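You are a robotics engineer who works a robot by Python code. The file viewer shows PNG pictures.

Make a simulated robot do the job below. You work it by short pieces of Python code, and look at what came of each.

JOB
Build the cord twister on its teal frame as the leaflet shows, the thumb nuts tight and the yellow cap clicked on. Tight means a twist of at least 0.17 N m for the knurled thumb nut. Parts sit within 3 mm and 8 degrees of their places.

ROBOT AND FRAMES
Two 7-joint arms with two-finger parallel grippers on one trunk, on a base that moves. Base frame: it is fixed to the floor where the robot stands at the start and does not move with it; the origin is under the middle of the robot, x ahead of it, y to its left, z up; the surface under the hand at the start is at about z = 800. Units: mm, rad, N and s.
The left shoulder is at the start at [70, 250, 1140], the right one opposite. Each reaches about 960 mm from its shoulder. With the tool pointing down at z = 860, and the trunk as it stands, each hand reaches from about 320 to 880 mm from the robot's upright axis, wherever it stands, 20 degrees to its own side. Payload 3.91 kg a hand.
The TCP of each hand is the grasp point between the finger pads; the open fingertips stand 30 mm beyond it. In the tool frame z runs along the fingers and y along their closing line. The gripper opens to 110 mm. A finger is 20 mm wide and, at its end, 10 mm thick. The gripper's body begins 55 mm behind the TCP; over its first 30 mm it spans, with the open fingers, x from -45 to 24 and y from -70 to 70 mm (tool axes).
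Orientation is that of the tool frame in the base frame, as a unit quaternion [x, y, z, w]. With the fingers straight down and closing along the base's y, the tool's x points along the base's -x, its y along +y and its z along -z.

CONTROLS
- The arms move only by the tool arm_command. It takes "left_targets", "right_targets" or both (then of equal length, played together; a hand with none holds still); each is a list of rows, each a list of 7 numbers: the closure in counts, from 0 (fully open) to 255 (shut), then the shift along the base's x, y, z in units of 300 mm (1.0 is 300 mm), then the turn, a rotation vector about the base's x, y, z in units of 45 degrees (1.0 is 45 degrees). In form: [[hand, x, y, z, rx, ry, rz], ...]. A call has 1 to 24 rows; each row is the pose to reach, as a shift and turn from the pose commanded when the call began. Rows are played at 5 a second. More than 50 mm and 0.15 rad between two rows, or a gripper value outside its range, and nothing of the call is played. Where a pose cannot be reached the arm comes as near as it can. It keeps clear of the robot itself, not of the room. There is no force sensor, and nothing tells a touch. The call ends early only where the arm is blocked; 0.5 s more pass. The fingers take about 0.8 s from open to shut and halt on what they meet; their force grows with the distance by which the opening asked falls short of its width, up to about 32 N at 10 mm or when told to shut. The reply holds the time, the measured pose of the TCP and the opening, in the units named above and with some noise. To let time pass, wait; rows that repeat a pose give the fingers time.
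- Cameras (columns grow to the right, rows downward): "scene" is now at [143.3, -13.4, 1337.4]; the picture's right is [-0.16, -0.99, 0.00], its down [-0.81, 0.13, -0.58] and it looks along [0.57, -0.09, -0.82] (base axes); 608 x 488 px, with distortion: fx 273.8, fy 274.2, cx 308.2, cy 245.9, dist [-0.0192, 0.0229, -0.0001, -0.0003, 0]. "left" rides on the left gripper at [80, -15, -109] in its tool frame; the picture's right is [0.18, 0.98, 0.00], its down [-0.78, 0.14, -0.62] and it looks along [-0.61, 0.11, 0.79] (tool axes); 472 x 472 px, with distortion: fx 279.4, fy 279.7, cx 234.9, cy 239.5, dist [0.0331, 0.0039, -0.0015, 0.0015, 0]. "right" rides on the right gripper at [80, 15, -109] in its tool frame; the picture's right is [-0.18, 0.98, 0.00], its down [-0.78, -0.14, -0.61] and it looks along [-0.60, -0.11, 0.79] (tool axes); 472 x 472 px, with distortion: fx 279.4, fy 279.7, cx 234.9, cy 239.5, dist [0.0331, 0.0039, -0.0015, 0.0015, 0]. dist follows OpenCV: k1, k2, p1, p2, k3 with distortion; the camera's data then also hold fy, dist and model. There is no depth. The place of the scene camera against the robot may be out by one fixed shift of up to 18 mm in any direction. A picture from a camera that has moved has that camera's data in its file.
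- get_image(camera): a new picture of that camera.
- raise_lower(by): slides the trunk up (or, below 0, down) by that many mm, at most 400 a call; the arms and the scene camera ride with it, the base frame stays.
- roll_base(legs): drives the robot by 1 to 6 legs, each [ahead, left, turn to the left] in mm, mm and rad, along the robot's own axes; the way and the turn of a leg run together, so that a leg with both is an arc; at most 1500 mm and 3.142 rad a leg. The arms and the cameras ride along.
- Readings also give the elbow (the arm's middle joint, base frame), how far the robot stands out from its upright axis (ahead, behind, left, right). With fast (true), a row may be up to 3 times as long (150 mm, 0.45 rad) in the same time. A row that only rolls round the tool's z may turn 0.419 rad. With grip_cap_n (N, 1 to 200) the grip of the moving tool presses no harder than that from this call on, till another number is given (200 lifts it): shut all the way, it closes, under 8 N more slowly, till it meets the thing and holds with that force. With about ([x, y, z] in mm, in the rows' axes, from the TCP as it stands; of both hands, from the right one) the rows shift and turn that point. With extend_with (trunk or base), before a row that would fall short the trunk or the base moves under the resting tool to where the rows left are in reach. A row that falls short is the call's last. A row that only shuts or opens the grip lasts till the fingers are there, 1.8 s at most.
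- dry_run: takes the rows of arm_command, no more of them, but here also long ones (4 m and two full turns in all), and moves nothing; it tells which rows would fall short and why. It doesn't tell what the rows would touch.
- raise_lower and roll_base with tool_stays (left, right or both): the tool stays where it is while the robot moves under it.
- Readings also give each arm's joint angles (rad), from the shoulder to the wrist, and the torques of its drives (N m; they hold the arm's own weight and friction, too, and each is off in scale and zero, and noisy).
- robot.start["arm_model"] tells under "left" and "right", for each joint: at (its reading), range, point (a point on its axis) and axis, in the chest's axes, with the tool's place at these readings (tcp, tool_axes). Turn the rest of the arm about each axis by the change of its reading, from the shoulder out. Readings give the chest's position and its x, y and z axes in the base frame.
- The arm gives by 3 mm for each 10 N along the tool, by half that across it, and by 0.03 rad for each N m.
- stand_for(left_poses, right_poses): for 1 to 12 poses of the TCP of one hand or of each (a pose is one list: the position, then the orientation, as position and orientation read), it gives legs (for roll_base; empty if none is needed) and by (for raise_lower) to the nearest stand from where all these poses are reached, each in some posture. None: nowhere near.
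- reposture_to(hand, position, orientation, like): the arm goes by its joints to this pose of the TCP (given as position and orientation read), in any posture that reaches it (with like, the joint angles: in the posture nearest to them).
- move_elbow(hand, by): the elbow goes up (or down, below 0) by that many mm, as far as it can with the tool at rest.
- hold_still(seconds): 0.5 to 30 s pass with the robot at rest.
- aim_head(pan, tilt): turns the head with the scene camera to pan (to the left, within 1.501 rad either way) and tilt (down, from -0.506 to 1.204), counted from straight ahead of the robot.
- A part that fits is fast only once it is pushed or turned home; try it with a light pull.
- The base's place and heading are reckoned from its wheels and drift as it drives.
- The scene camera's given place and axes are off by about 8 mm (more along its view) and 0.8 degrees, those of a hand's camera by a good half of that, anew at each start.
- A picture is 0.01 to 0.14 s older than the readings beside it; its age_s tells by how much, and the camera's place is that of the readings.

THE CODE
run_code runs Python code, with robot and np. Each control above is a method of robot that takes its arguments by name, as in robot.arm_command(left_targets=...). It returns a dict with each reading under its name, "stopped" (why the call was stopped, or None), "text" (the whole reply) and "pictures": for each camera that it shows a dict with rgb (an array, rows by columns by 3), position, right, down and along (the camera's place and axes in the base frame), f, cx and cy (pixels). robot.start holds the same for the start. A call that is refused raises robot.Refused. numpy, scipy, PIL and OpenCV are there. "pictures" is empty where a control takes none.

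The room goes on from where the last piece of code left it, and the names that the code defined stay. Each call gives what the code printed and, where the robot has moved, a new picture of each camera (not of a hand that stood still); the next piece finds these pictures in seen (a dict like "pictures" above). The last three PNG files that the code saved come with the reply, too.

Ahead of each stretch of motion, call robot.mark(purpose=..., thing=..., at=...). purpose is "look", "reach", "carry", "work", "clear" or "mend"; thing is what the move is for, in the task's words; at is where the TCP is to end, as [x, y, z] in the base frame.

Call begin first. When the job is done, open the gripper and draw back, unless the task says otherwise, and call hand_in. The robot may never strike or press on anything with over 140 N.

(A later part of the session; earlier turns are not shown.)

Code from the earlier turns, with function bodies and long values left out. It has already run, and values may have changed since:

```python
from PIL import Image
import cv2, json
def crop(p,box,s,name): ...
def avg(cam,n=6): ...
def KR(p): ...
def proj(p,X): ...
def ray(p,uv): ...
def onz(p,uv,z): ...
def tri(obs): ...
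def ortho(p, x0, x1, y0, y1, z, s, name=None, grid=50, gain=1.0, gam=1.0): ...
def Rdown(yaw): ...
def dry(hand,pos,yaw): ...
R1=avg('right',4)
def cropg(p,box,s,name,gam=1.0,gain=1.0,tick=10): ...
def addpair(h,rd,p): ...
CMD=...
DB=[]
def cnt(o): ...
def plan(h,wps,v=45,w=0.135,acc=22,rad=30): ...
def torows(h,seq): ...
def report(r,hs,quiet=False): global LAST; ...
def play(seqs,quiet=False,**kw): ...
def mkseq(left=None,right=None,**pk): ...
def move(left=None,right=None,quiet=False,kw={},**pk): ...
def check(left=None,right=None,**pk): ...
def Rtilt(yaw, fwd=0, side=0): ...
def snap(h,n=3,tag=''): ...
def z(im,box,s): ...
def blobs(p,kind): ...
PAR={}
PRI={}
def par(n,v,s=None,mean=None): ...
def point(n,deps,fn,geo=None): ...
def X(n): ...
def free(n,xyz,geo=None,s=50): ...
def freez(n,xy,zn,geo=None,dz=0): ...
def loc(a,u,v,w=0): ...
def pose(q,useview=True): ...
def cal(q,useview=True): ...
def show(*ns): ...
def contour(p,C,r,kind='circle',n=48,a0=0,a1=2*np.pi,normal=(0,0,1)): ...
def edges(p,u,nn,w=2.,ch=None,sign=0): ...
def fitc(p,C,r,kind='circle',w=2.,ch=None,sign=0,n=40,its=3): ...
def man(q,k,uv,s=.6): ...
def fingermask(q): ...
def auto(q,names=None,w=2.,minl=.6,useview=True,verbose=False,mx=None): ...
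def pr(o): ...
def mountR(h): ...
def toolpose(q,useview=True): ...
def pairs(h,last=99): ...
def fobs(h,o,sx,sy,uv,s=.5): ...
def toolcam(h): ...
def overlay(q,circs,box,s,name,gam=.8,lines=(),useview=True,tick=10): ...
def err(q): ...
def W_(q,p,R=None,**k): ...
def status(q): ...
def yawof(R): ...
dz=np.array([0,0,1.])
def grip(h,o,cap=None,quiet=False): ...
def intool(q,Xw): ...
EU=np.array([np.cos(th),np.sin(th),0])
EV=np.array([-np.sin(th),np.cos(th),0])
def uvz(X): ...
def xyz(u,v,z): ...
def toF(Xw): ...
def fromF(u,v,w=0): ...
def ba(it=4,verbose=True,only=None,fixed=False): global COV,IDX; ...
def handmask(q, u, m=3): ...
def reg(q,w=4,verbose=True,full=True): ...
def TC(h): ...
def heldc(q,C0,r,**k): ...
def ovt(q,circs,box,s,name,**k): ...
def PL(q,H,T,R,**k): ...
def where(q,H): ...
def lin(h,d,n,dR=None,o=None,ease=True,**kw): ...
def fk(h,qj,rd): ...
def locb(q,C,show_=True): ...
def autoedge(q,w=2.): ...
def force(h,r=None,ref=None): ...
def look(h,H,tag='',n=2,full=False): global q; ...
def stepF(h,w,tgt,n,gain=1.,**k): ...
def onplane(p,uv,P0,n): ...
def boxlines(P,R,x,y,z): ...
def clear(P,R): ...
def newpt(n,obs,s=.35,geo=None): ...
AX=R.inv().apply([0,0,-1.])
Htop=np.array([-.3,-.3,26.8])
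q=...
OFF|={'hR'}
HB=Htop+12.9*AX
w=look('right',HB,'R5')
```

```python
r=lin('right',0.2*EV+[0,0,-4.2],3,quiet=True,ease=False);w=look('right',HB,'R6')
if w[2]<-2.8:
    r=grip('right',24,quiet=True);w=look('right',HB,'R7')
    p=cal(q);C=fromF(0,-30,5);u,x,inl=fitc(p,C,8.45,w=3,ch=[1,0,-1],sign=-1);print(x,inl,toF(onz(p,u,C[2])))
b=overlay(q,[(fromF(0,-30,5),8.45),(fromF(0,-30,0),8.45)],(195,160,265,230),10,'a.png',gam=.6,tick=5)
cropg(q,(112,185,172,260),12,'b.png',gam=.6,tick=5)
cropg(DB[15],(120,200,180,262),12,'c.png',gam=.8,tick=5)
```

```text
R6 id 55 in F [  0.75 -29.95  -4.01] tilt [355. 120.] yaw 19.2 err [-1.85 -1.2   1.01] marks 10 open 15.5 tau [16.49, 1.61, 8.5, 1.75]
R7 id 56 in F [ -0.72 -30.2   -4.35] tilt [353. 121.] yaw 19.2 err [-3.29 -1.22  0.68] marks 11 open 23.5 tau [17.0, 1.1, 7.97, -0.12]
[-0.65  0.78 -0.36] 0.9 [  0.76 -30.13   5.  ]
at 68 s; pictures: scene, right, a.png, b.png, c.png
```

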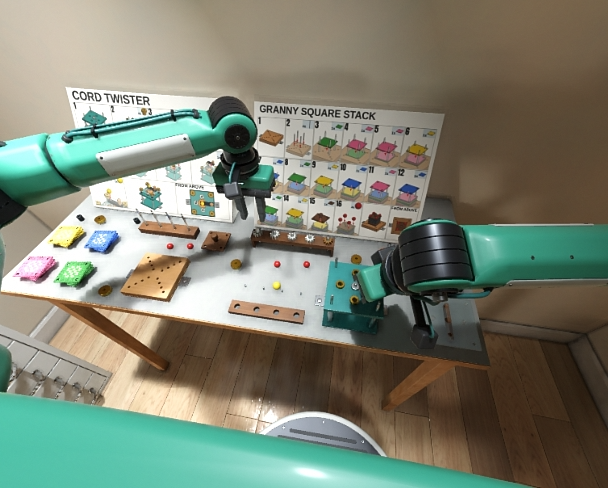

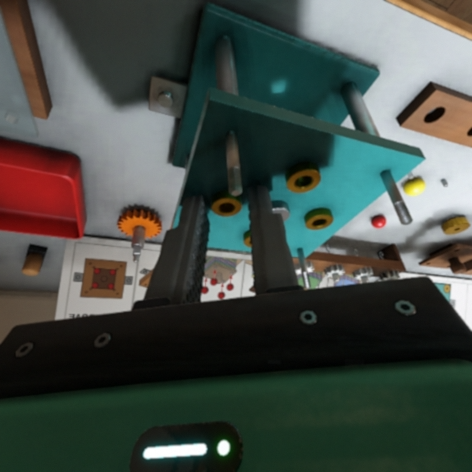

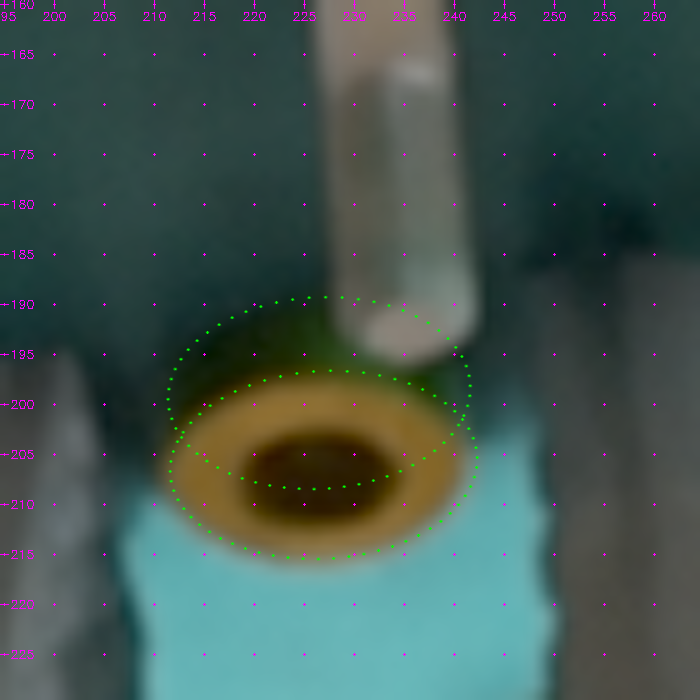

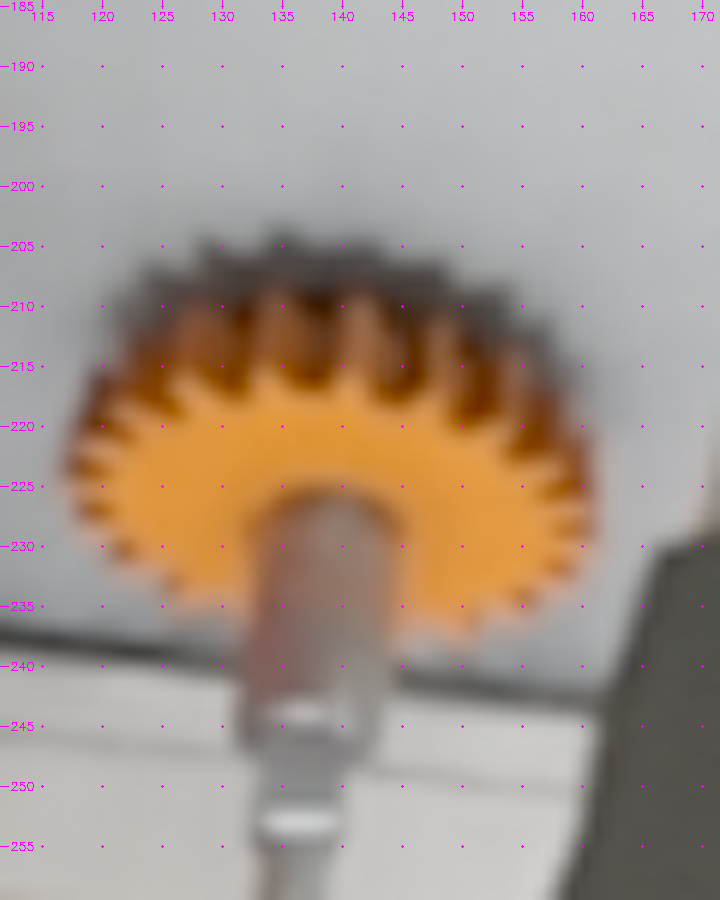

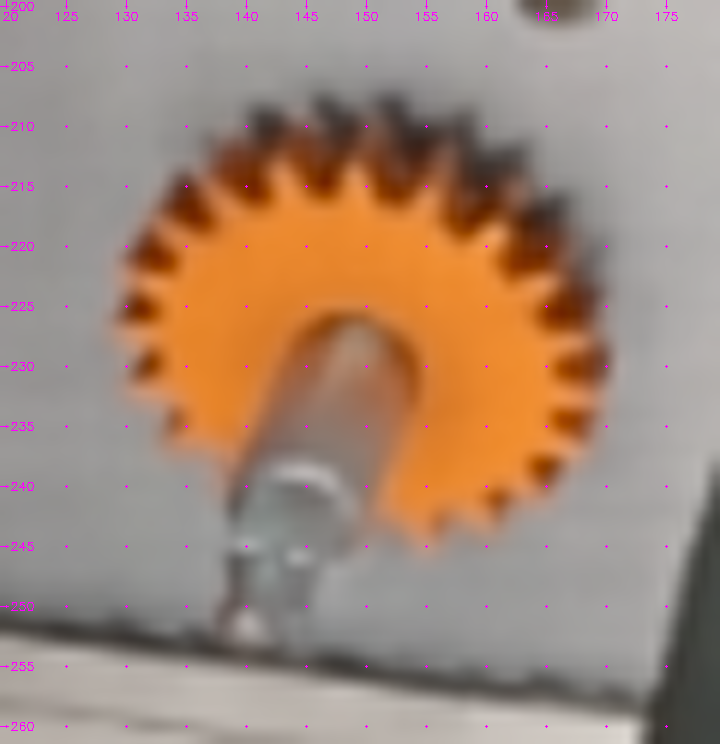

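```python
free('bR',fromF(.5,-30.1,5),('circle',8.45),s=[1,1,.5])
pa,pb,pc=cal(q),cal(DB[15]),cal(R1)
Gc=tri([(pa,(139,226.3)),(pb,(149,228.8)),(pc,(267.2,151))]);print(Gc)
Gc=Gc[0]
def zon(p,uv,C):  # height on the vertical through C seen at uv
    zs=np.arange(780,960,.05);U=proj(p,np.c_[np.full_like(zs,C[0]),np.full_like(zs,C[1]),zs]);d=np.linalg.norm(U-uv,axis=1);i=d.argmin();return round(zs[i],1),round(d[i],1)
print([zon(pa,a,Gc) for a in ((137,246),(136.3,254),(135.5,262))],[zon(pb,a,Gc) for a in ((144,243),(141.7,247.5),(139.7,252))])
circ=[(Gc,22),(Gc,17.5),(Gc-8*dz,22),(Gc,5.5),(Gc+20*dz,5.5)]
a=overlay(q,circ,(108,195,168,270),11,None,gam=.6,tick=5);b=overlay(DB[15],circ,(120,195,180,270),11,None,gam=.7,tick=5)
Image.fromarray(np.hstack([a,b])).save('a.png')
```

```text
(array([ 489.31, -357.51,  811.59]), [[-0.1, -0.0], [0.4, 0.4], [-0.3, -0.2]])
[(np.float64(834.6), np.float64(0.6)), (np.float64(843.4), np.float64(0.9)), (np.float64(852.0), np.float64(1.2))] [(np.float64(835.6), np.float64(0.3)), (np.float64(843.2), np.float64(0.1)), (np.float64(850.2), np.float64(0.2))]
at 68 s; pictures: a.png
```

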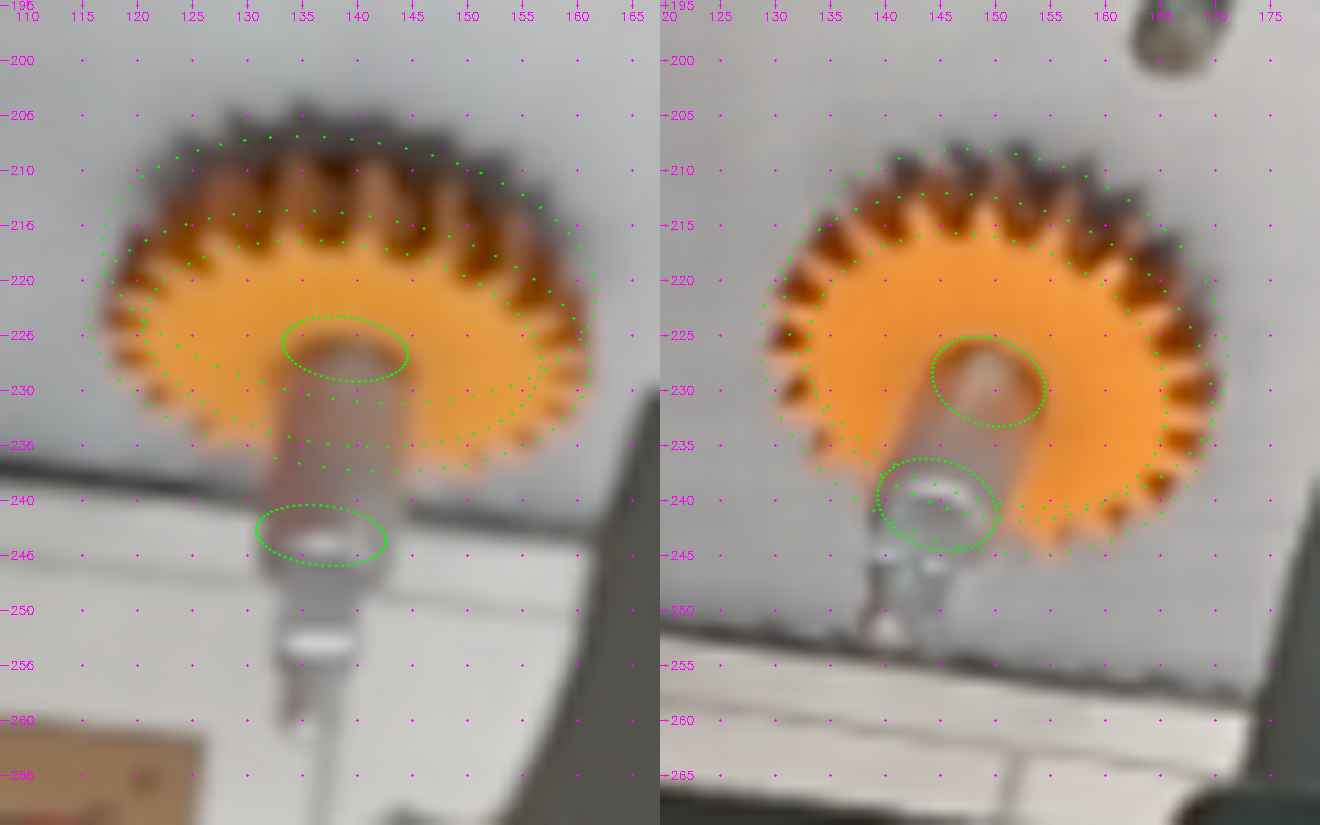

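```python
eFr=np.array([-1.6,-.6,.5])
robot.mark(purpose='reach',thing='orange gear',at=[489,-357,848])
Rg=Rtilt(-9.9)
wr=[dict(p=CMD['right'][0]+[0,0,62],r=25),dict(p=[Gc[0],Gc[1],960],R=Rg,o=30,r=40),dict(p=np.array([Gc[0],Gc[1],905])-eFr,r=0),dict(p=np.array([Gc[0],Gc[1],892])-eFr,v=7)]
r=move(right=wr)
q=snap('right',4,'G1');reg(q,4);status(q)
cropg(q,(180,125,290,235),10,'a.png',gam=.7,tick=5)
ortho(cal(q),Gc[0]-28,Gc[0]+28,Gc[1]-28,Gc[1]+28,812.5,16,'b.png',10,gam=.8)
```

```text
right t=71.0 cmd [ 490.91 -356.91  891.5 ] err [-0.41 -1.39 -0.8 ] rot(mrad) [ 2.  4. -1.] open 29.9 
  q [1.367, 0.546, -1.45, 1.778, -1.74, 1.618, -1.906] tau [21.74, 1.31, 11.1, 0.67, -0.14, 0.04, -0.2] chest [-47.2, -171.7, 1137.9]
no marks
id 57 TCP [ 488.91 -358.16  891.75] z-axis [   -2.5     1.  -1000. ] yaw -9.98 | err [-2.   -1.26  0.25] [ 1.   2.5 -1.4] rd-err [ 1.59 -0.14 -1.05]
at 71 s; pictures: scene, right, a.png, b.png
```

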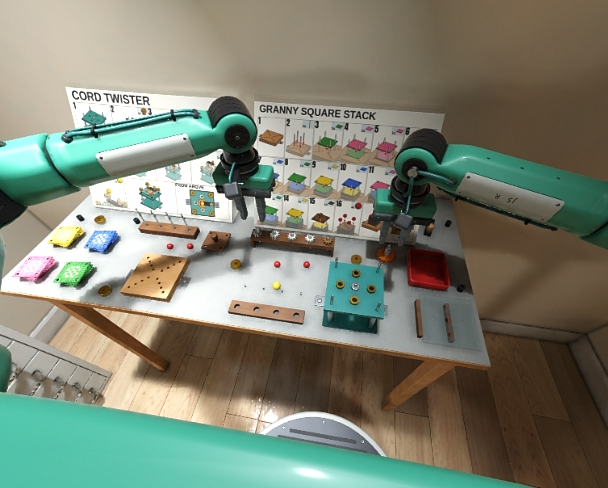

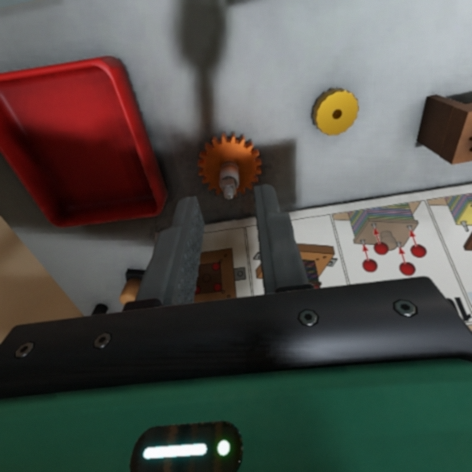

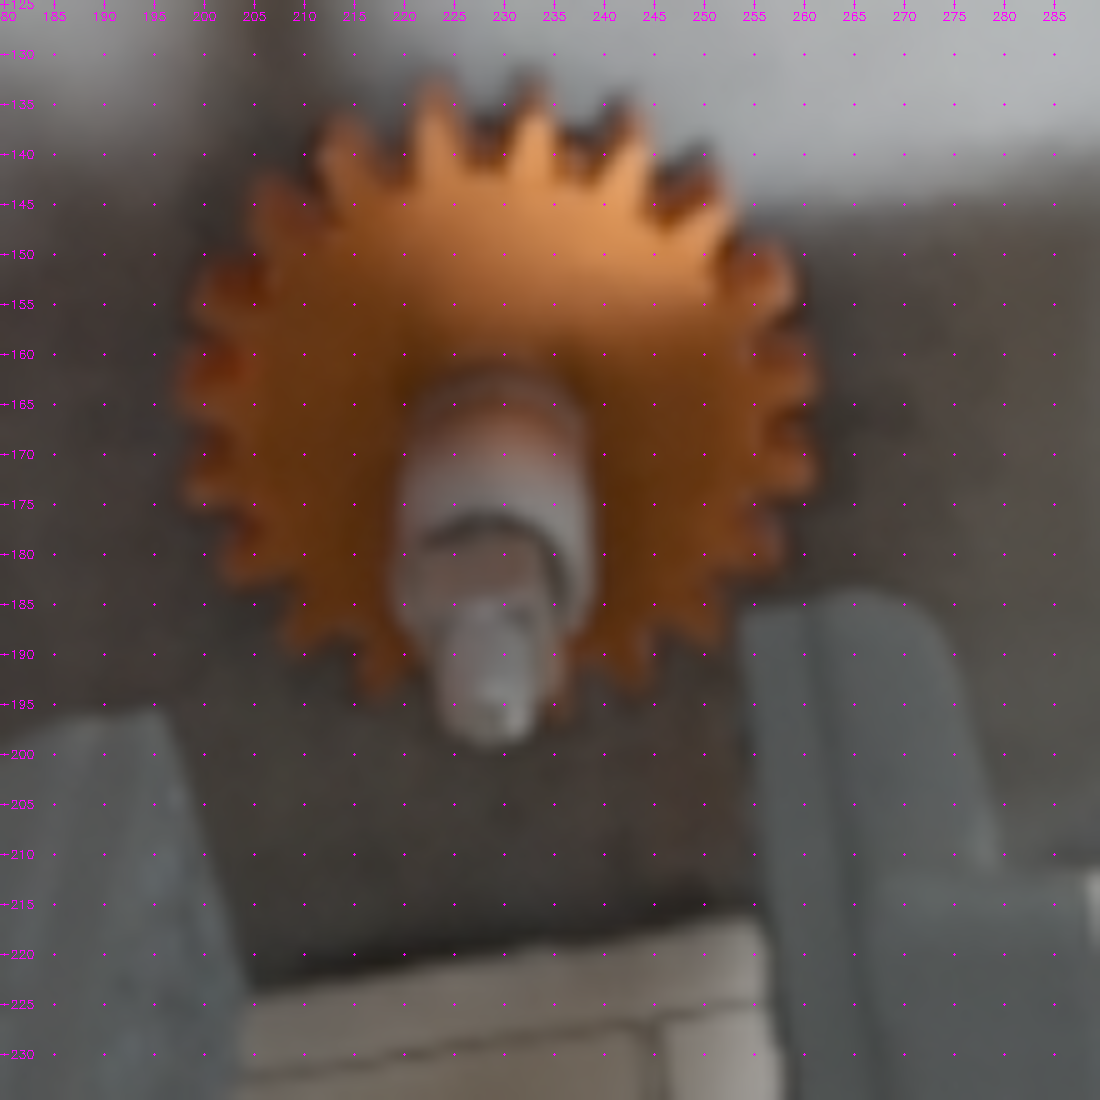

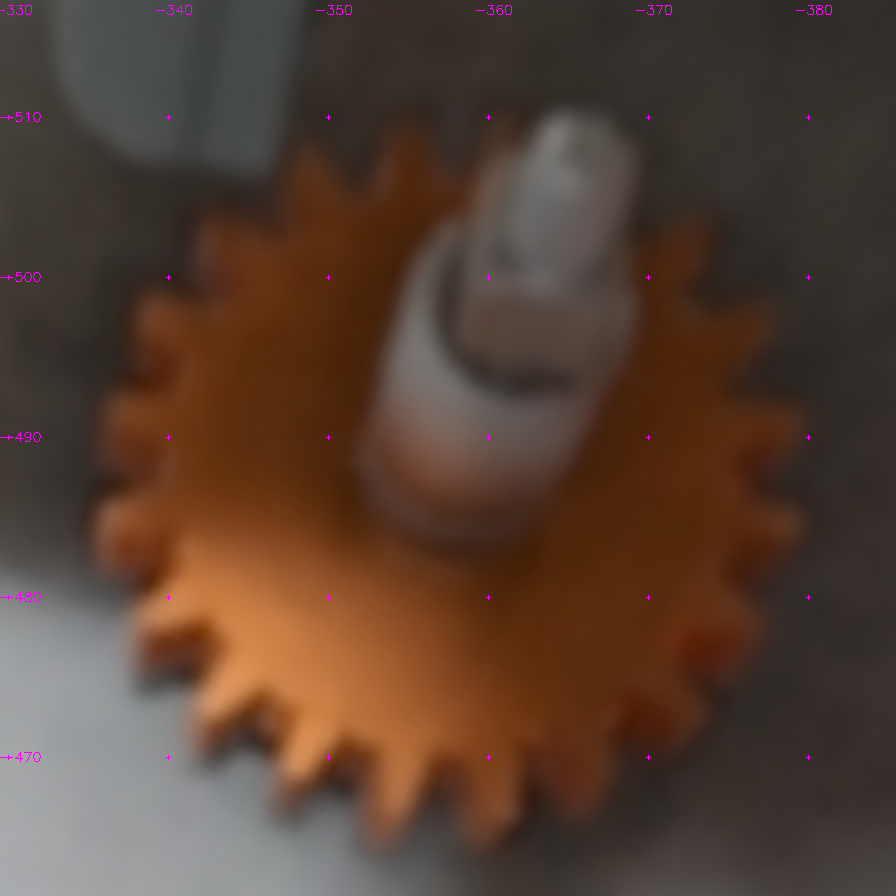

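```python
q57=q
Gc=np.array([488.4,-357.8,812.5])
robot.mark(purpose='reach',thing='orange gear',at=[488,-358,847])
r=move(right=[dict(p=np.array([Gc[0],Gc[1],847])-[-1.8,-.9,.3],v=12,o=26)])
q=snap('right',4,'G2');status(q)
cropg(q,(175,135,285,265),8,'a.png',gam=.6,tick=5)
ortho(cal(q),Gc[0]-12,Gc[0]+12,Gc[1]-12,Gc[1]+12,843.5,30,'b.png',5,gam=.7)
```

```text
right t=72.6 cmd [ 490.2 -356.9  846.7] err [-1.6 -1.4 -0.6] rot(mrad) [ 2.  2. -1.] open 26.3 
  q [1.307, 0.545, -1.491, 1.763, -1.806, 1.557, -1.913] tau [22.05, 2.19, 10.72, 1.57, -0.21, -0.11, -0.24] chest [-47.4, -171.6, 1137.9]
id 58 TCP [ 487.36 -357.43  847.17] z-axis [   -0.1    -0.3 -1000. ] yaw -10.0 | err [-2.84 -0.53  0.47] [-0.3  0.1 -1.8] rd-err [ 1.24 -0.87 -1.07]
at 73 s; pictures: scene, right, a.png, b.png
```

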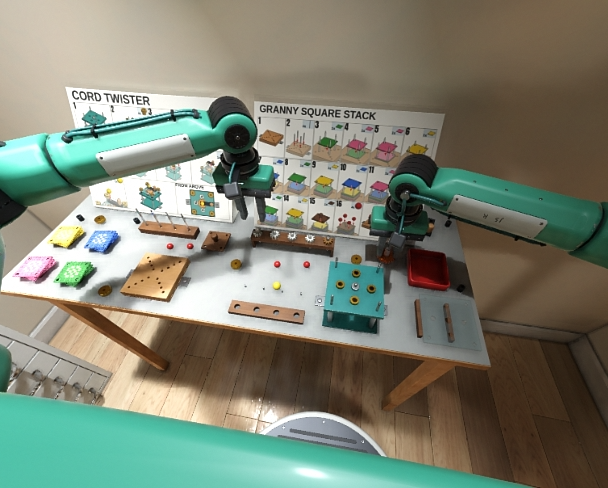

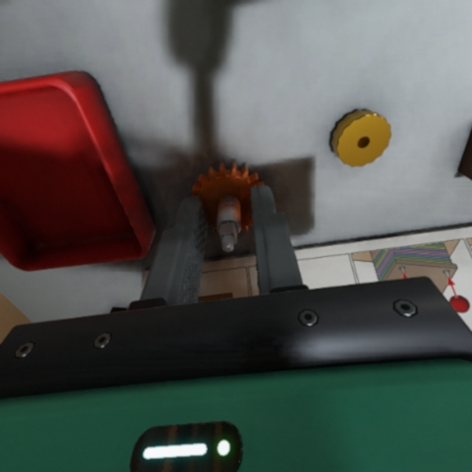

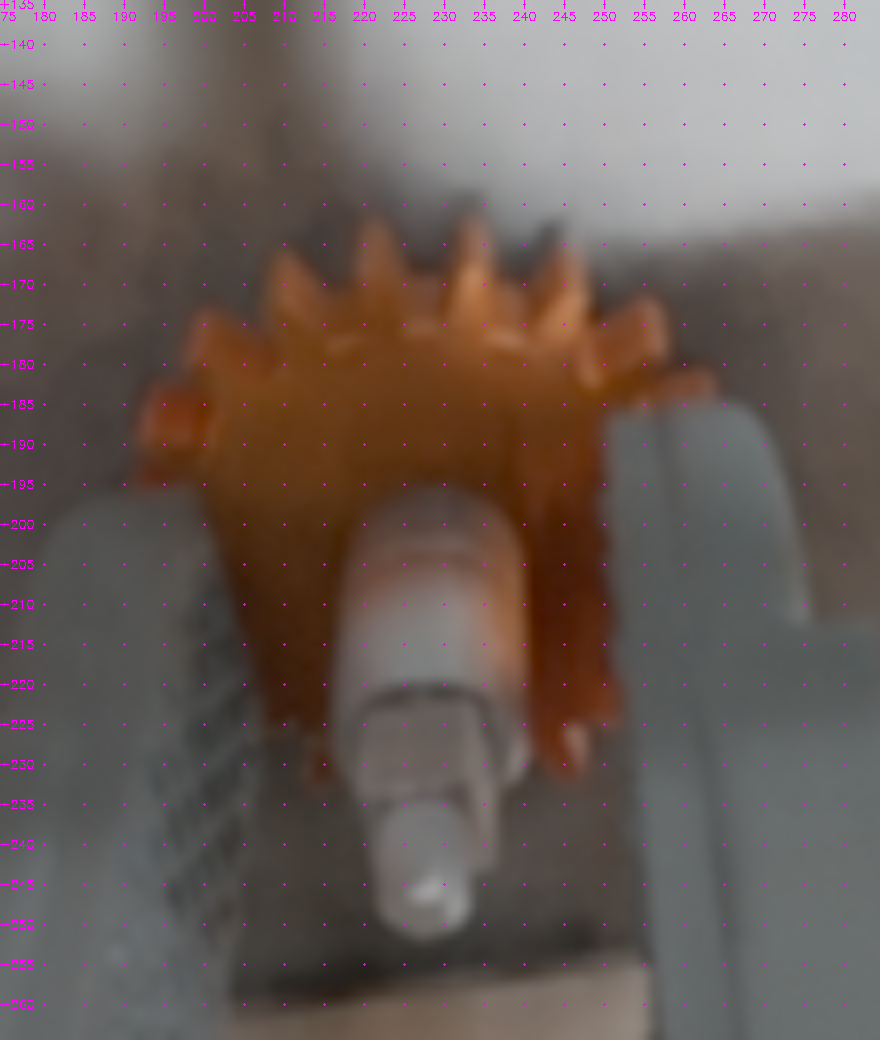

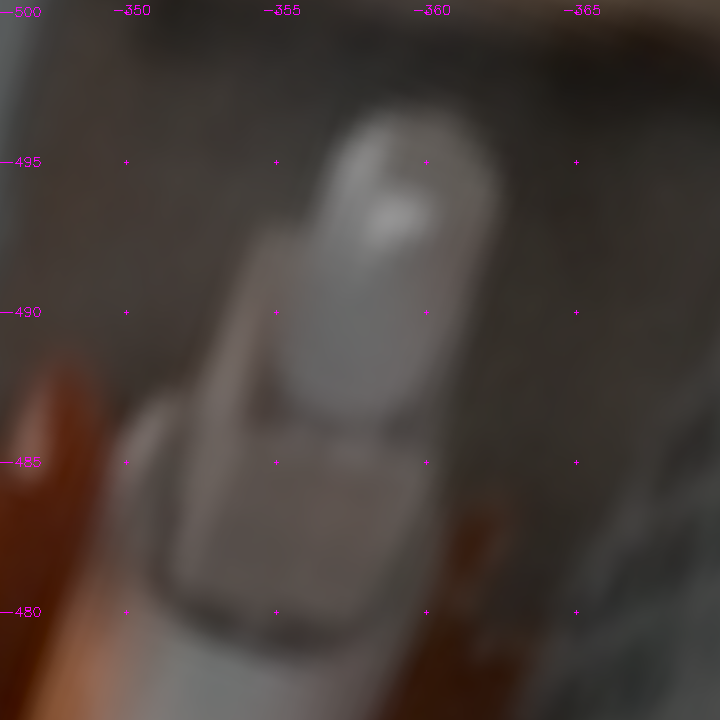

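```python
q58=q
r=grip('right',0)
q=snap('right',4,'G3');status(q);q59=q
def gearpoly(N,rr,rp,rt,ph,wt=.16,wr=.27,wp=.235):
    a=[];r=[];pit=2*np.pi/N
    for k in range(N):
        for da,rad in ((-wr-.03,rr),(-wp,rp),(-wt*.55,rt),(wt*.55,rt),(wp,rp),(wr+.03,rr)): a.append(ph+(k+da)*pit);r.append(rad)
    a=np.array(a);r=np.array(r);return np.c_[r*np.cos(a),r*np.sin(a),np.zeros(len(a))]
def silh(p,poly,C,ax,box,ss=4):
    x0,y0,x1,y1=box;im=np.zeros(((y1-y0)*ss,(x1-x0)*ss),np.uint8)
    T=lambda P:np.round(((proj(p,P)-[x0,y0]+.5)*ss-.5)*16).astype(np.int32)
    A=T(poly+C);B=T(poly+C+ax)
    cv2.fillPoly(im,[A],255,8,4);cv2.fillPoly(im,[B],255,8,4)
    for i in range(len(A)): cv2.fillConvexPoly(im,np.array([A[i],A[i-1],B[i-1],B[i]]),255,8,4)
    return cv2.GaussianBlur(im.astype(np.float32)/255,(0,0),ss*.9)[ss//2::ss,ss//2::ss]*.5+cv2.GaussianBlur(im.astype(np.float32)/255,(0,0),ss*.9)[ss//2-1::ss,ss//2-1::ss]*.5
def orange(q,box):
    x0,y0,x1,y1=box;f=q['f32'][y0:y1,x0:x1];c=(f[...,0]-f[...,2])/(f[...,0]+f[...,2]+20);return c
c=orange(q57,(185,120,275,210));print(np.percentile(c,[10,40,80,95]))
Image.fromarray(np.hstack([cv2.resize(np.clip(orange(a,b)*400,0,255).astype(np.uint8),None,fx=6,fy=6,interpolation=cv2.INTER_CUBIC) for a,b in ((q57,(185,120,275,210)),(q,(185,150,275,240)))])).save('a.png')
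```

```text
right t=73.2 cmd [ 490.2 -356.9  846.7] err [-1.5 -1.1 -0.3] rot(mrad) [ 0.  4. -1.] open 10.6 
  q [1.307, 0.543, -1.491, 1.761, -1.803, 1.559, -1.913] tau [21.52, 2.93, 10.73, 1.28, -0.26, -0.08, -0.2] chest [-47.3, -171.6, 1137.9]
id 59 TCP [ 487.14 -357.7   847.29] z-axis [   -3.     -1.8 -1000. ] yaw -10.0 | err [-3.06 -0.8   0.59] [-1.8  3.  -1.8] rd-err [ 1.56 -0.3  -0.89]
[-0.01  0.09  0.55  0.65]
at 73 s; pictures: scene, right, a.png
```

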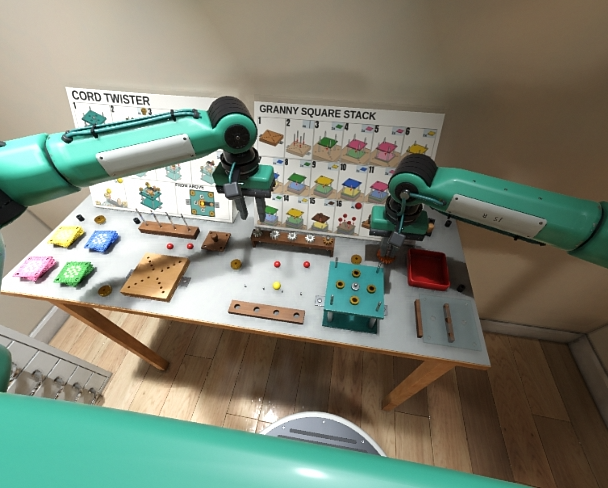

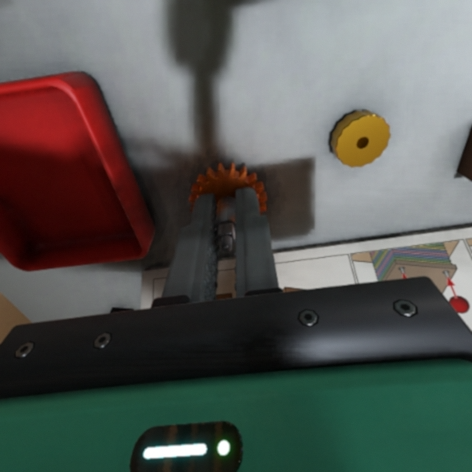

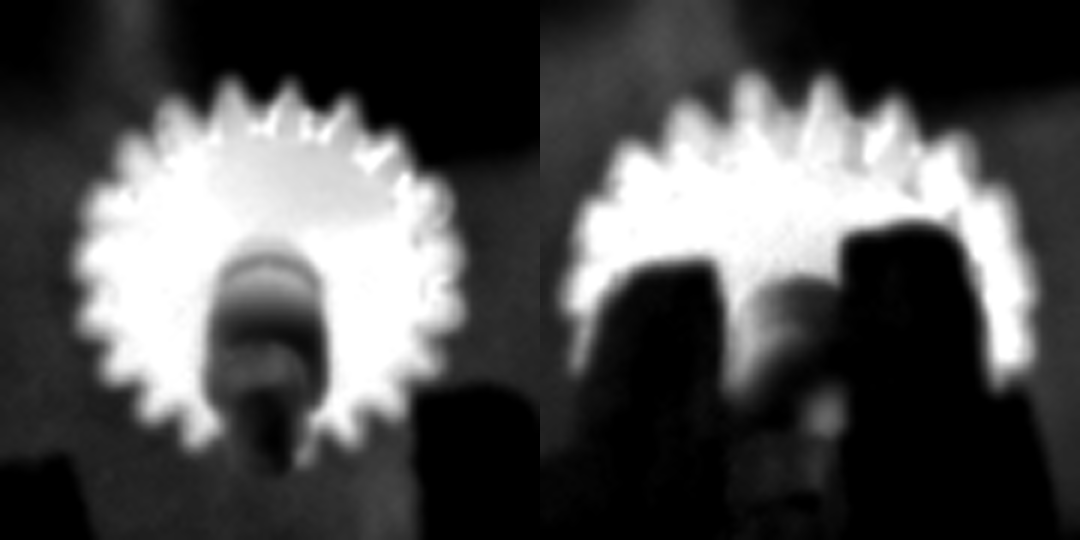

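```python
def fmask(q,box,o,m=2):
    x0,y0,x1,y1=box;M=np.ones((y1-y0,x1-x0),np.uint8);tc=toolcam(q['cam'])
    for s in (1,-1):
        pts=[[x,s*y,z] for x in(-10.5,10.5) for y,z in ((o/2,31),(o/2+11,31),(o/2+16,10),(o/2,-55),(o/2+18,-55))]
        cv2.fillConvexPoly(M,cv2.convexHull(np.round(proj(tc,pts)-[x0,y0]).astype(np.int32)),0)
    return cv2.erode(M,np.ones((2*m+1,2*m+1),np.uint8)).astype(bool)
def cylmask(p,C,r,ax,box,m=2):
    a=np.linspace(0,2*np.pi,24);poly=np.c_[r*np.cos(a),r*np.sin(a),0*a]
    return cv2.dilate((silh(p,poly,C,ax,box)>.1).astype(np.uint8),np.ones((2*m+1,2*m+1),np.uint8))==0
def gview(q,p,C,up,R=24):
    u=proj(p,C+np.array([[R*np.cos(a),R*np.sin(a),0] for a in np.arange(0,6.3,.3)])[:,None]+np.array([0,-10])[None,:,None]*up).reshape(-1,2)
    box=tuple(int(v) for v in np.r_[np.maximum(u.min(0)-3,0),np.minimum(u.max(0)+4,472)])
    M=fmask(q,box,q['rd'][2])&cylmask(p,C,6.2,up*40,box)
    return box,M,np.clip((orange(q,box)-.1)/.38,0,1)
VV=[]
for qq in (DB[15],DB[17],DB[24],DB[50],DB[56],q57,q58):
    p=cal(qq);VV.append((qq,p)+gview(qq,p,Gc,dz))
def f(x):
    poly=gearpoly(20,x[6],20,x[5],np.radians(x[4]));out=[]
    for i,(qq,p,box,M,T) in enumerate(VV):
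        d=np.r_[x[7+2*(i-5):9+2*(i-5)],0] if i>=5 else 0
        out.append(((silh(p,poly,x[:3]+d,-x[3]*dz,box)-T)*M).ravel())
    return np.r_[np.concatenate(out),x[7:]*.3]
def lm(f,x,steps,it=8):
    x=np.array(x,float);steps=np.ones(len(x))*steps
    for k in range(it):
        r=f(x);J=np.stack([(f(x+np.eye(len(x))[j]*steps[j])-f(x-np.eye(len(x))[j]*steps[j]))/(2*steps[j]) for j in range(len(x))],1)
        w=1/(1+(r/.4)**2);dx=-np.linalg.solve(J.T@(J*w[:,None])+1e-6*np.eye(len(x)),J.T@(w*r));x+=dx
        if np.abs(dx/steps).max()<.05: break
    return x,(f(x)**2).sum()
xg,c=lm(f,[488.4,-357.8,812.5,7.5,5.5,22,17.5,0,0,0,0],.15);print(xg,c)
GS=xg.copy()
```

```text
[ 488.48 -356.79  813.72    7.16    7.72   21.47   18.96   -0.73   -1.18   -0.86   -0.56] 183.08820177058132
at 73 s; pictures: none, as the robot has not moved
```

```python
def toolp(q):
    p=dict(toolcam(q['cam']));p.update(f32=q['f32'],rgb=q['rgb'],iscal=True);return p
def fitgear_held(q,x0,zs=1.):
    p=toolp(q);box,M,T=gview(q,p,np.array(x0[:3]),-dz)
    def f(x): return np.r_[((silh(p,gearpoly(20,GS[6],20,GS[5],np.radians(x[3])),x[:3],GS[3]*dz,box)-T)*M).ravel(),(x[2]-x0[2])*zs]
    return lm(f,x0,.15)
G0=intool(q58,GS[:3]+[GS[9],GS[10],0]);print(G0,intool(q59,GS[:3]+[GS[9],GS[10],0]))
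for zs in (3,.1): print(fitgear_held(q,list(G0)+[0],zs),fitgear_held(q58,list(G0)+[0],zs))
u=proj(cal(DB[50]),X('boss'));print(u)
a=cropg(DB[50],(255,178,300,218),16,None,gam=.7,tick=5)
b=overlay(DB[50],[(fromF(0,0,0),8),(fromF(0,0,5),8),(fromF(0,0,5),2.7),(fromF(0,0,13),2.7)],(255,178,300,218),16,None,gam=.7,tick=5)
Image.fromarray(np.hstack([a,b])).save('a.png')
a=cropg(DB[56],(222,120,252,200),10,None,gam=.6,tick=5);b=cropg(DB[56],(370,160,425,240),10,None,gam=.7,tick=5)
Image.fromarray(np.hstack([a,b])).save('b.png')
print([zon(cal(DB[56]),a,X('sNR')) for a in ((231,136),(235,170),(235.5,193))])
```

```text
[-0.25  0.14 33.44] [-0.5   0.5  33.56]
(array([ 2.1 ,  0.28, 28.06, -0.36]), np.float64(289.107411620296)) (array([ 0.44,  0.34, 31.89,  0.25]), np.float64(57.8718427880109))
(array([ 2.12,  0.33, 27.91, -0.49]), np.float64(27.8469522367615)) (array([ 1.26,  0.6 , 29.95,  0.39]), np.float64(33.45737466028102))
[277.09 198.54]
[(np.float64(877.4), np.float64(0.6)), (np.float64(896.7), np.float64(1.7)), (np.float64(908.1), np.float64(0.3))]
at 73 s; pictures: a.png, b.png
```

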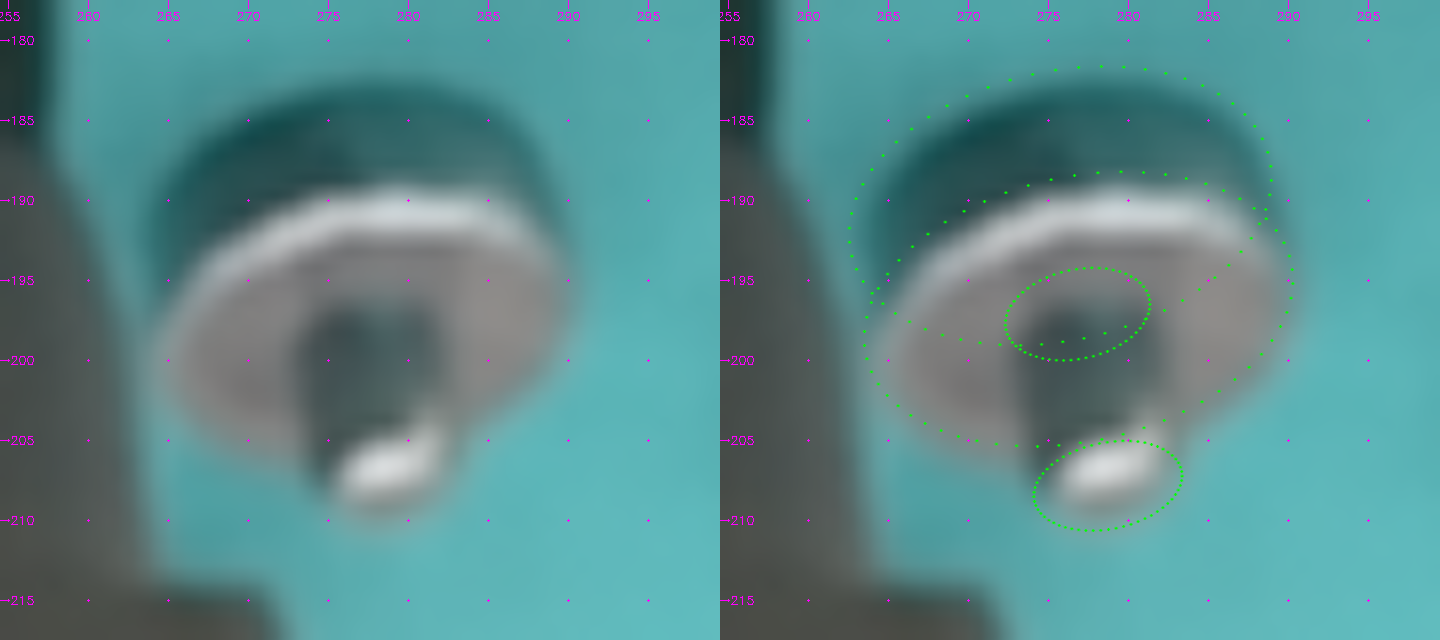

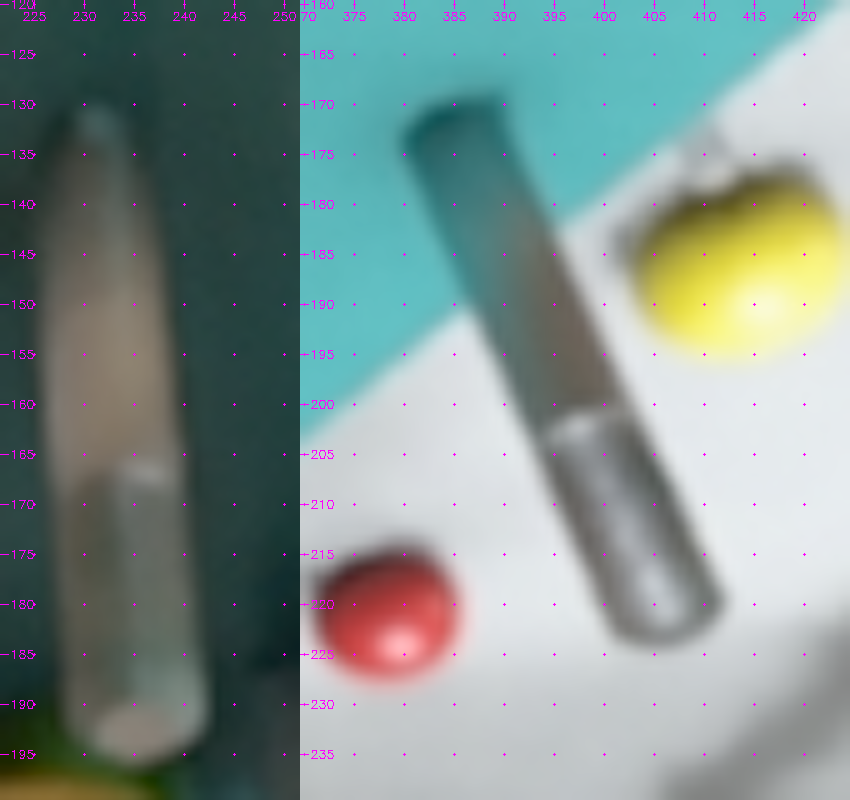

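```python
PAR['Fb'][0]=5.8;PRI['Fb']=(np.array([6.]),np.array([.3]))
HG=np.array([-.1,.3,40.2])
eFr=np.array([-2.0,-.9,.5])
Rg=Rtilt(-9.7)
T=fromF(0,0,26)-Rg.apply(HG)-eFr;print(T)
robot.mark(purpose='carry',thing='orange gear',at=[364,-259,922])
wr=[dict(p=CMD['right'][0]+[0,0,25],v=15,r=0),dict(p=CMD['right'][0]+[0,0,135],r=50),dict(p=T+[0,0,38],R=Rg,r=20),dict(p=T+[0,0,12],r=0),dict(p=T,v=6)]
r=move(right=wr)
OFF|={'boss'}
q=snap('right',3,'G4');reg(q,4);status(q);print(toF(where(q,HG)))
S4=snap('scene',3)
cropg(S4,(365,235,410,280),16,'a.png',gam=.7,tick=5)
P,R=toolpose(q);Ct=where(q,HG-7*dz)
overlay(q,[(Ct,21.5),(Ct,6),(fromF(0,0,6),8),(fromF(0,0,13),2.7)],(170,130,290,250),8,'b.png',gam=.6,tick=10)
```

```text
[ 365.54 -258.59  941.65]
right t=75.9 cmd [ 365.54 -258.59  941.65] err [-2.94 -0.41  0.15] rot(mrad) [ 1.  6. -5.] open 10.6 
  q [1.429, 0.403, -1.442, 2.101, -1.646, 1.7, -1.438] tau [20.42, 1.43, 9.9, -0.01, -0.17, -0.13, -0.23] chest [-47.4, -171.4, 1138.0]
BA obs 792 rms 0.239 big []
['rb3', 'rb4', 'bN', 'bL', 'bR'] edges 14 v [-0.31  1.19  0.84 -1.35 -0.14  0.1 ]
id 60 TCP [ 363.53 -257.74  943.81] z-axis [   -2.9    -0.6 -1000. ] yaw -9.99 | err [-2.02  0.86  2.16] [-0.6  2.9 -5.1] rd-err [-0.93 -1.26 -2.01]
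[-0.39  1.55 27.43]
at 76 s; pictures: scene, right, a.png, b.png
```

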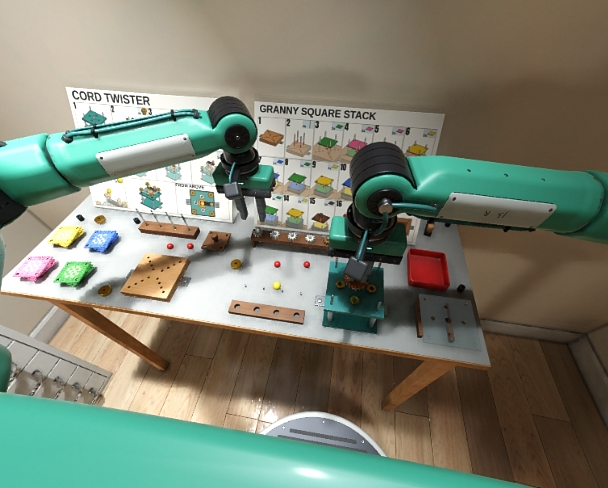

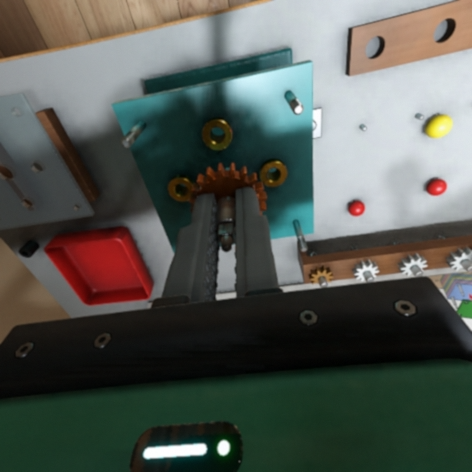

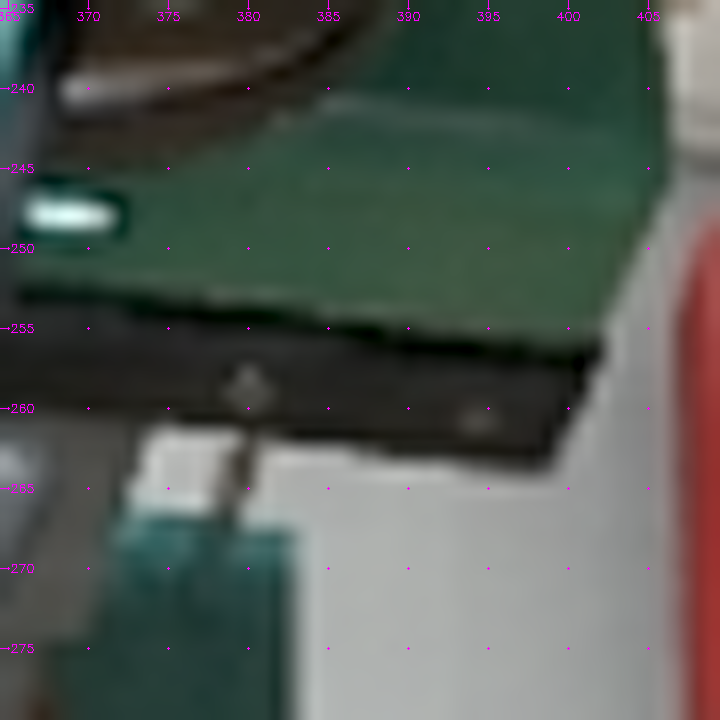

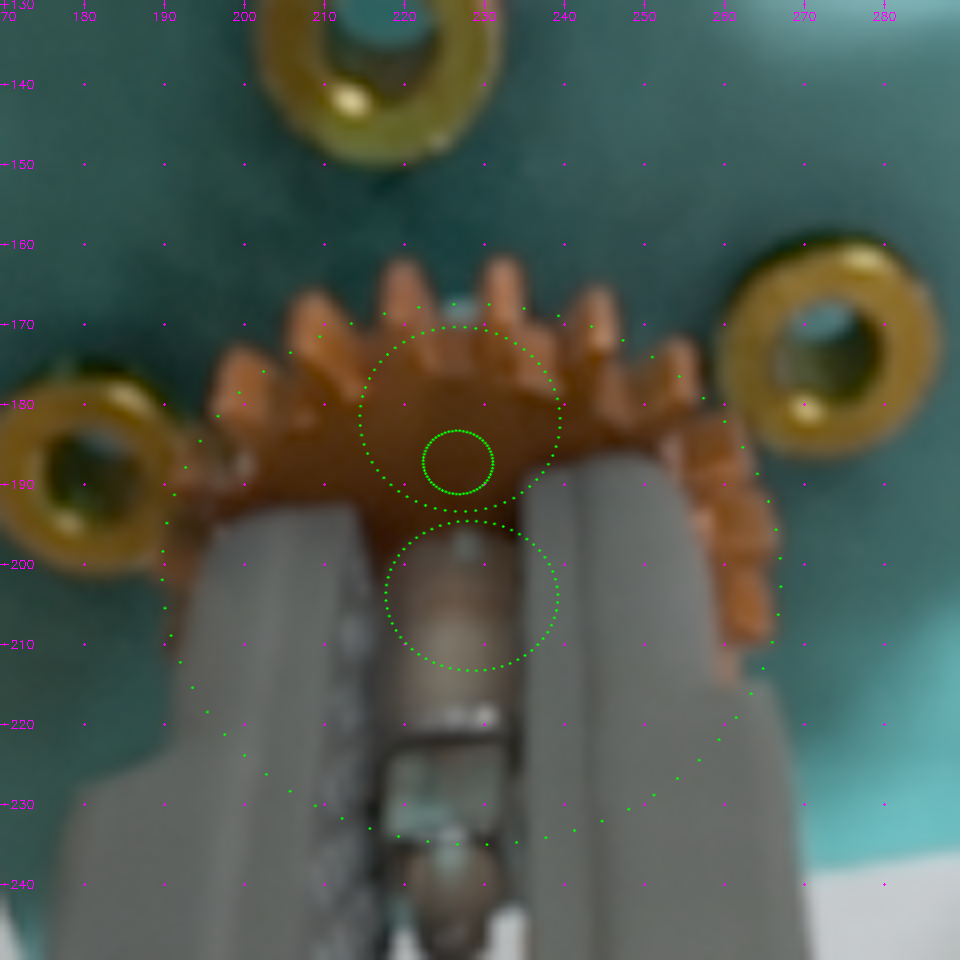

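```python
a=fitgear_held(q58,[-.1,.3,33.2,0],40)[0];b=fitgear_held(q59,[-.1,.3,33.2,0],40)[0];c=fitgear_held(q,[-.1,.3,33.2,0],40)[0];print(a,b,c)
HG=np.array([-.1+c[0]-a[0],c[1],40.2]);w=toF(where(q,HG));print(HG,w)
stepF('right',w,[0,0,16.5],4,gain=.5);w=look('right',HG,'G5',3)
```

```text
[-0.14  0.18 33.2   0.25] [ 0.   -0.43 33.2   0.05] [-0.38 -1.1  33.2   2.  ]
[-0.34 -1.1  40.2 ] [-0.15  0.15 27.43]
G5 id 62 in F [-0.01 -0.16 16.  ] tilt [-2. -2.] yaw -9.9 err [-2.02  0.66  1.66] marks 18 open 10.6 tau [19.39, 1.82, 10.27, -0.06]
at 77 s; pictures: scene, right
```

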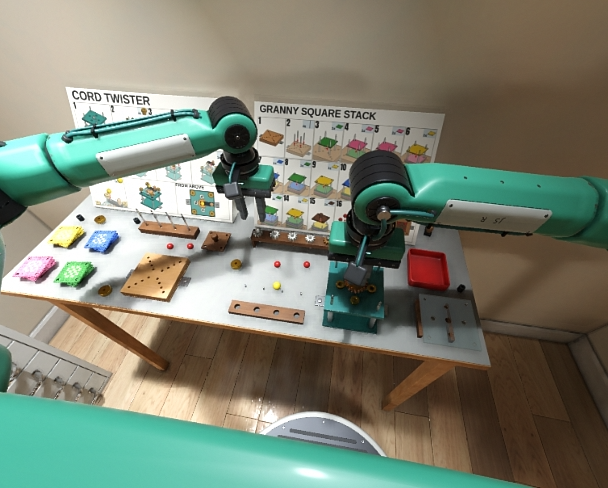

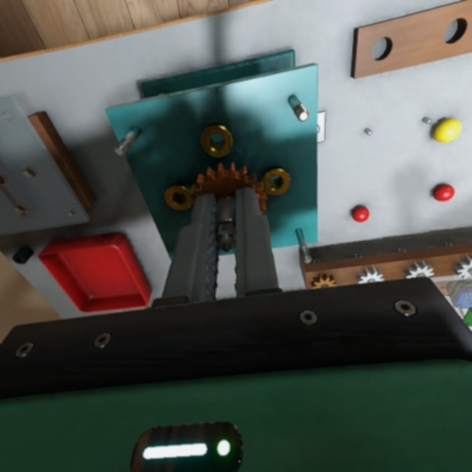

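```python
HG=np.array([-.3,-.45,40.2]);w=toF(where(q,HG));print(w)
stepF('right',w,[0,0,10.3],4,gain=.8);w=look('right',HG,'G6',3)
```

```text
[-0.05  0.49 15.99]
G6 id 63 in F [ 0.05 -0.14 10.67] tilt [-3. -1.] yaw -10.0 err [-1.98  0.39  2.02] marks 18 open 10.6 tau [19.3, 2.02, 9.84, -0.08]
at 78 s; pictures: scene, right
```

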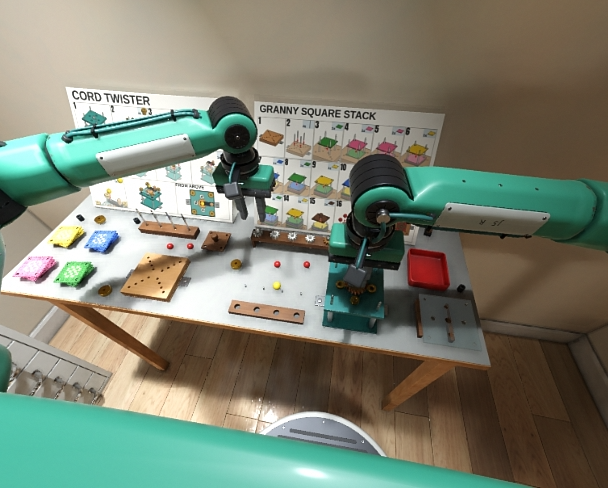

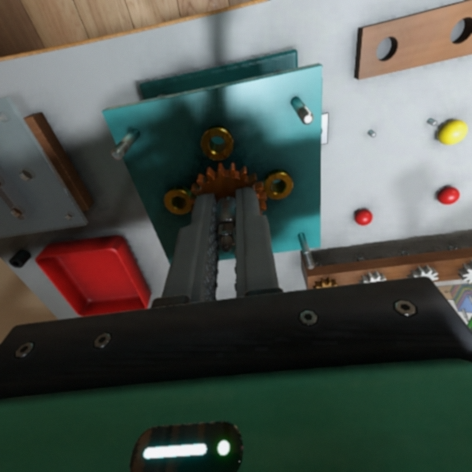

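```python
stepF('right',w,[0,0,4.3],4,gain=.5);w=look('right',HG,'G7',3)
```

```text
G7 id 64 in F [ 0.7  -0.17  6.3 ] tilt [ 0. -2.] yaw -10.0 err [-1.47  0.19  4.02] marks 18 open 10.6 tau [15.9, 0.43, 7.32, -0.93]
at 79 s; pictures: scene, right
```

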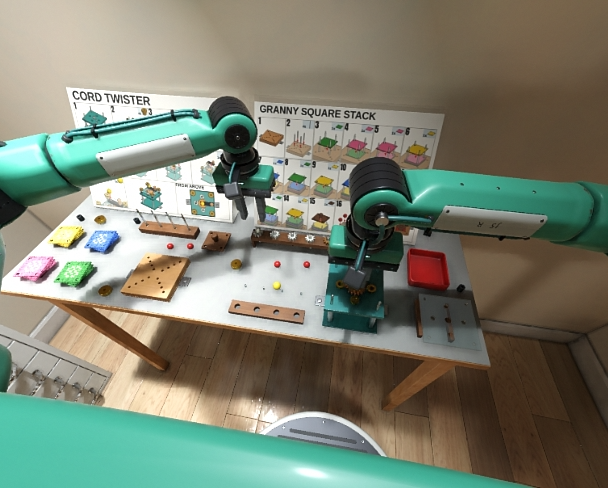

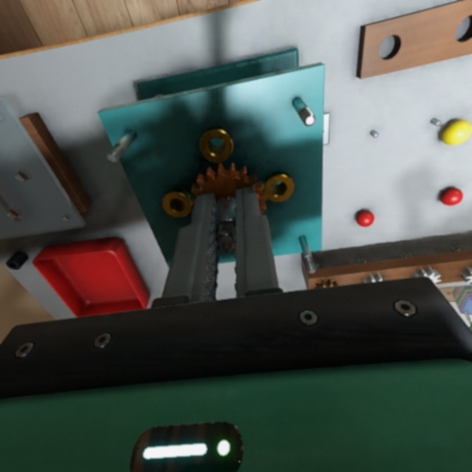

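```python
robot.mark(purpose='clear',thing='orange gear',at=[397,-509,900])
r=lin('right',[0,0,1.5],1,quiet=True);r=grip('right',28,quiet=True)
q=snap('right',3,'G8');reg(q,3,full=False);qG8=q
sp4=onz(cal(R1),(148.3,124.5),813.5);print(sp4,uvz(sp4))
wr=[dict(p=CMD['right'][0]+[0,0,68],r=22),dict(p=[sp4[0],sp4[1],975],r=40,o=30),dict(p=[sp4[0],sp4[1],905])]
r=move(right=wr)
qS4=snap('right',3,'S4a');reg(qS4,3,full=False)
qP=snap('left',4,'P0');reg(qP,3,full=False)
cropg(qP,(140,125,260,195),11,'a.png',gam=.8,tick=5)
cropg(qP,(10,100,135,175),11,'b.png',gam=.8,tick=5)
cropg(DB[56],(270,225,420,290),9,'c.png',gam=.7,tick=10)
```

```text
['rb4', 'bN'] edges 13 v [-0.52  1.29  0.33 -1.8   0.05  0.44]
[ 397.06 -506.35  813.5 ] [ 477.45 -431.37  813.5 ]
right t=82.9 cmd [ 397.06 -506.35  905.  ] err [ 0.04 -1.05  2.  ] rot(mrad) [-4.  4. -1.] open 29.7 
  q [1.325, 0.998, -1.384, 2.08, -1.698, 1.62, -2.059] tau [15.58, 4.16, 9.88, 1.02, -0.27, -0.11, -0.19] chest [-47.9, -171.6, 1137.4]
no marks
['rb2', 'rb3', 'rb4'] edges 0 v [-0.7   0.54  0.76 -1.1  -0.76 -0.77]
at 83 s; pictures: scene, right, a.png, b.png, c.png
```

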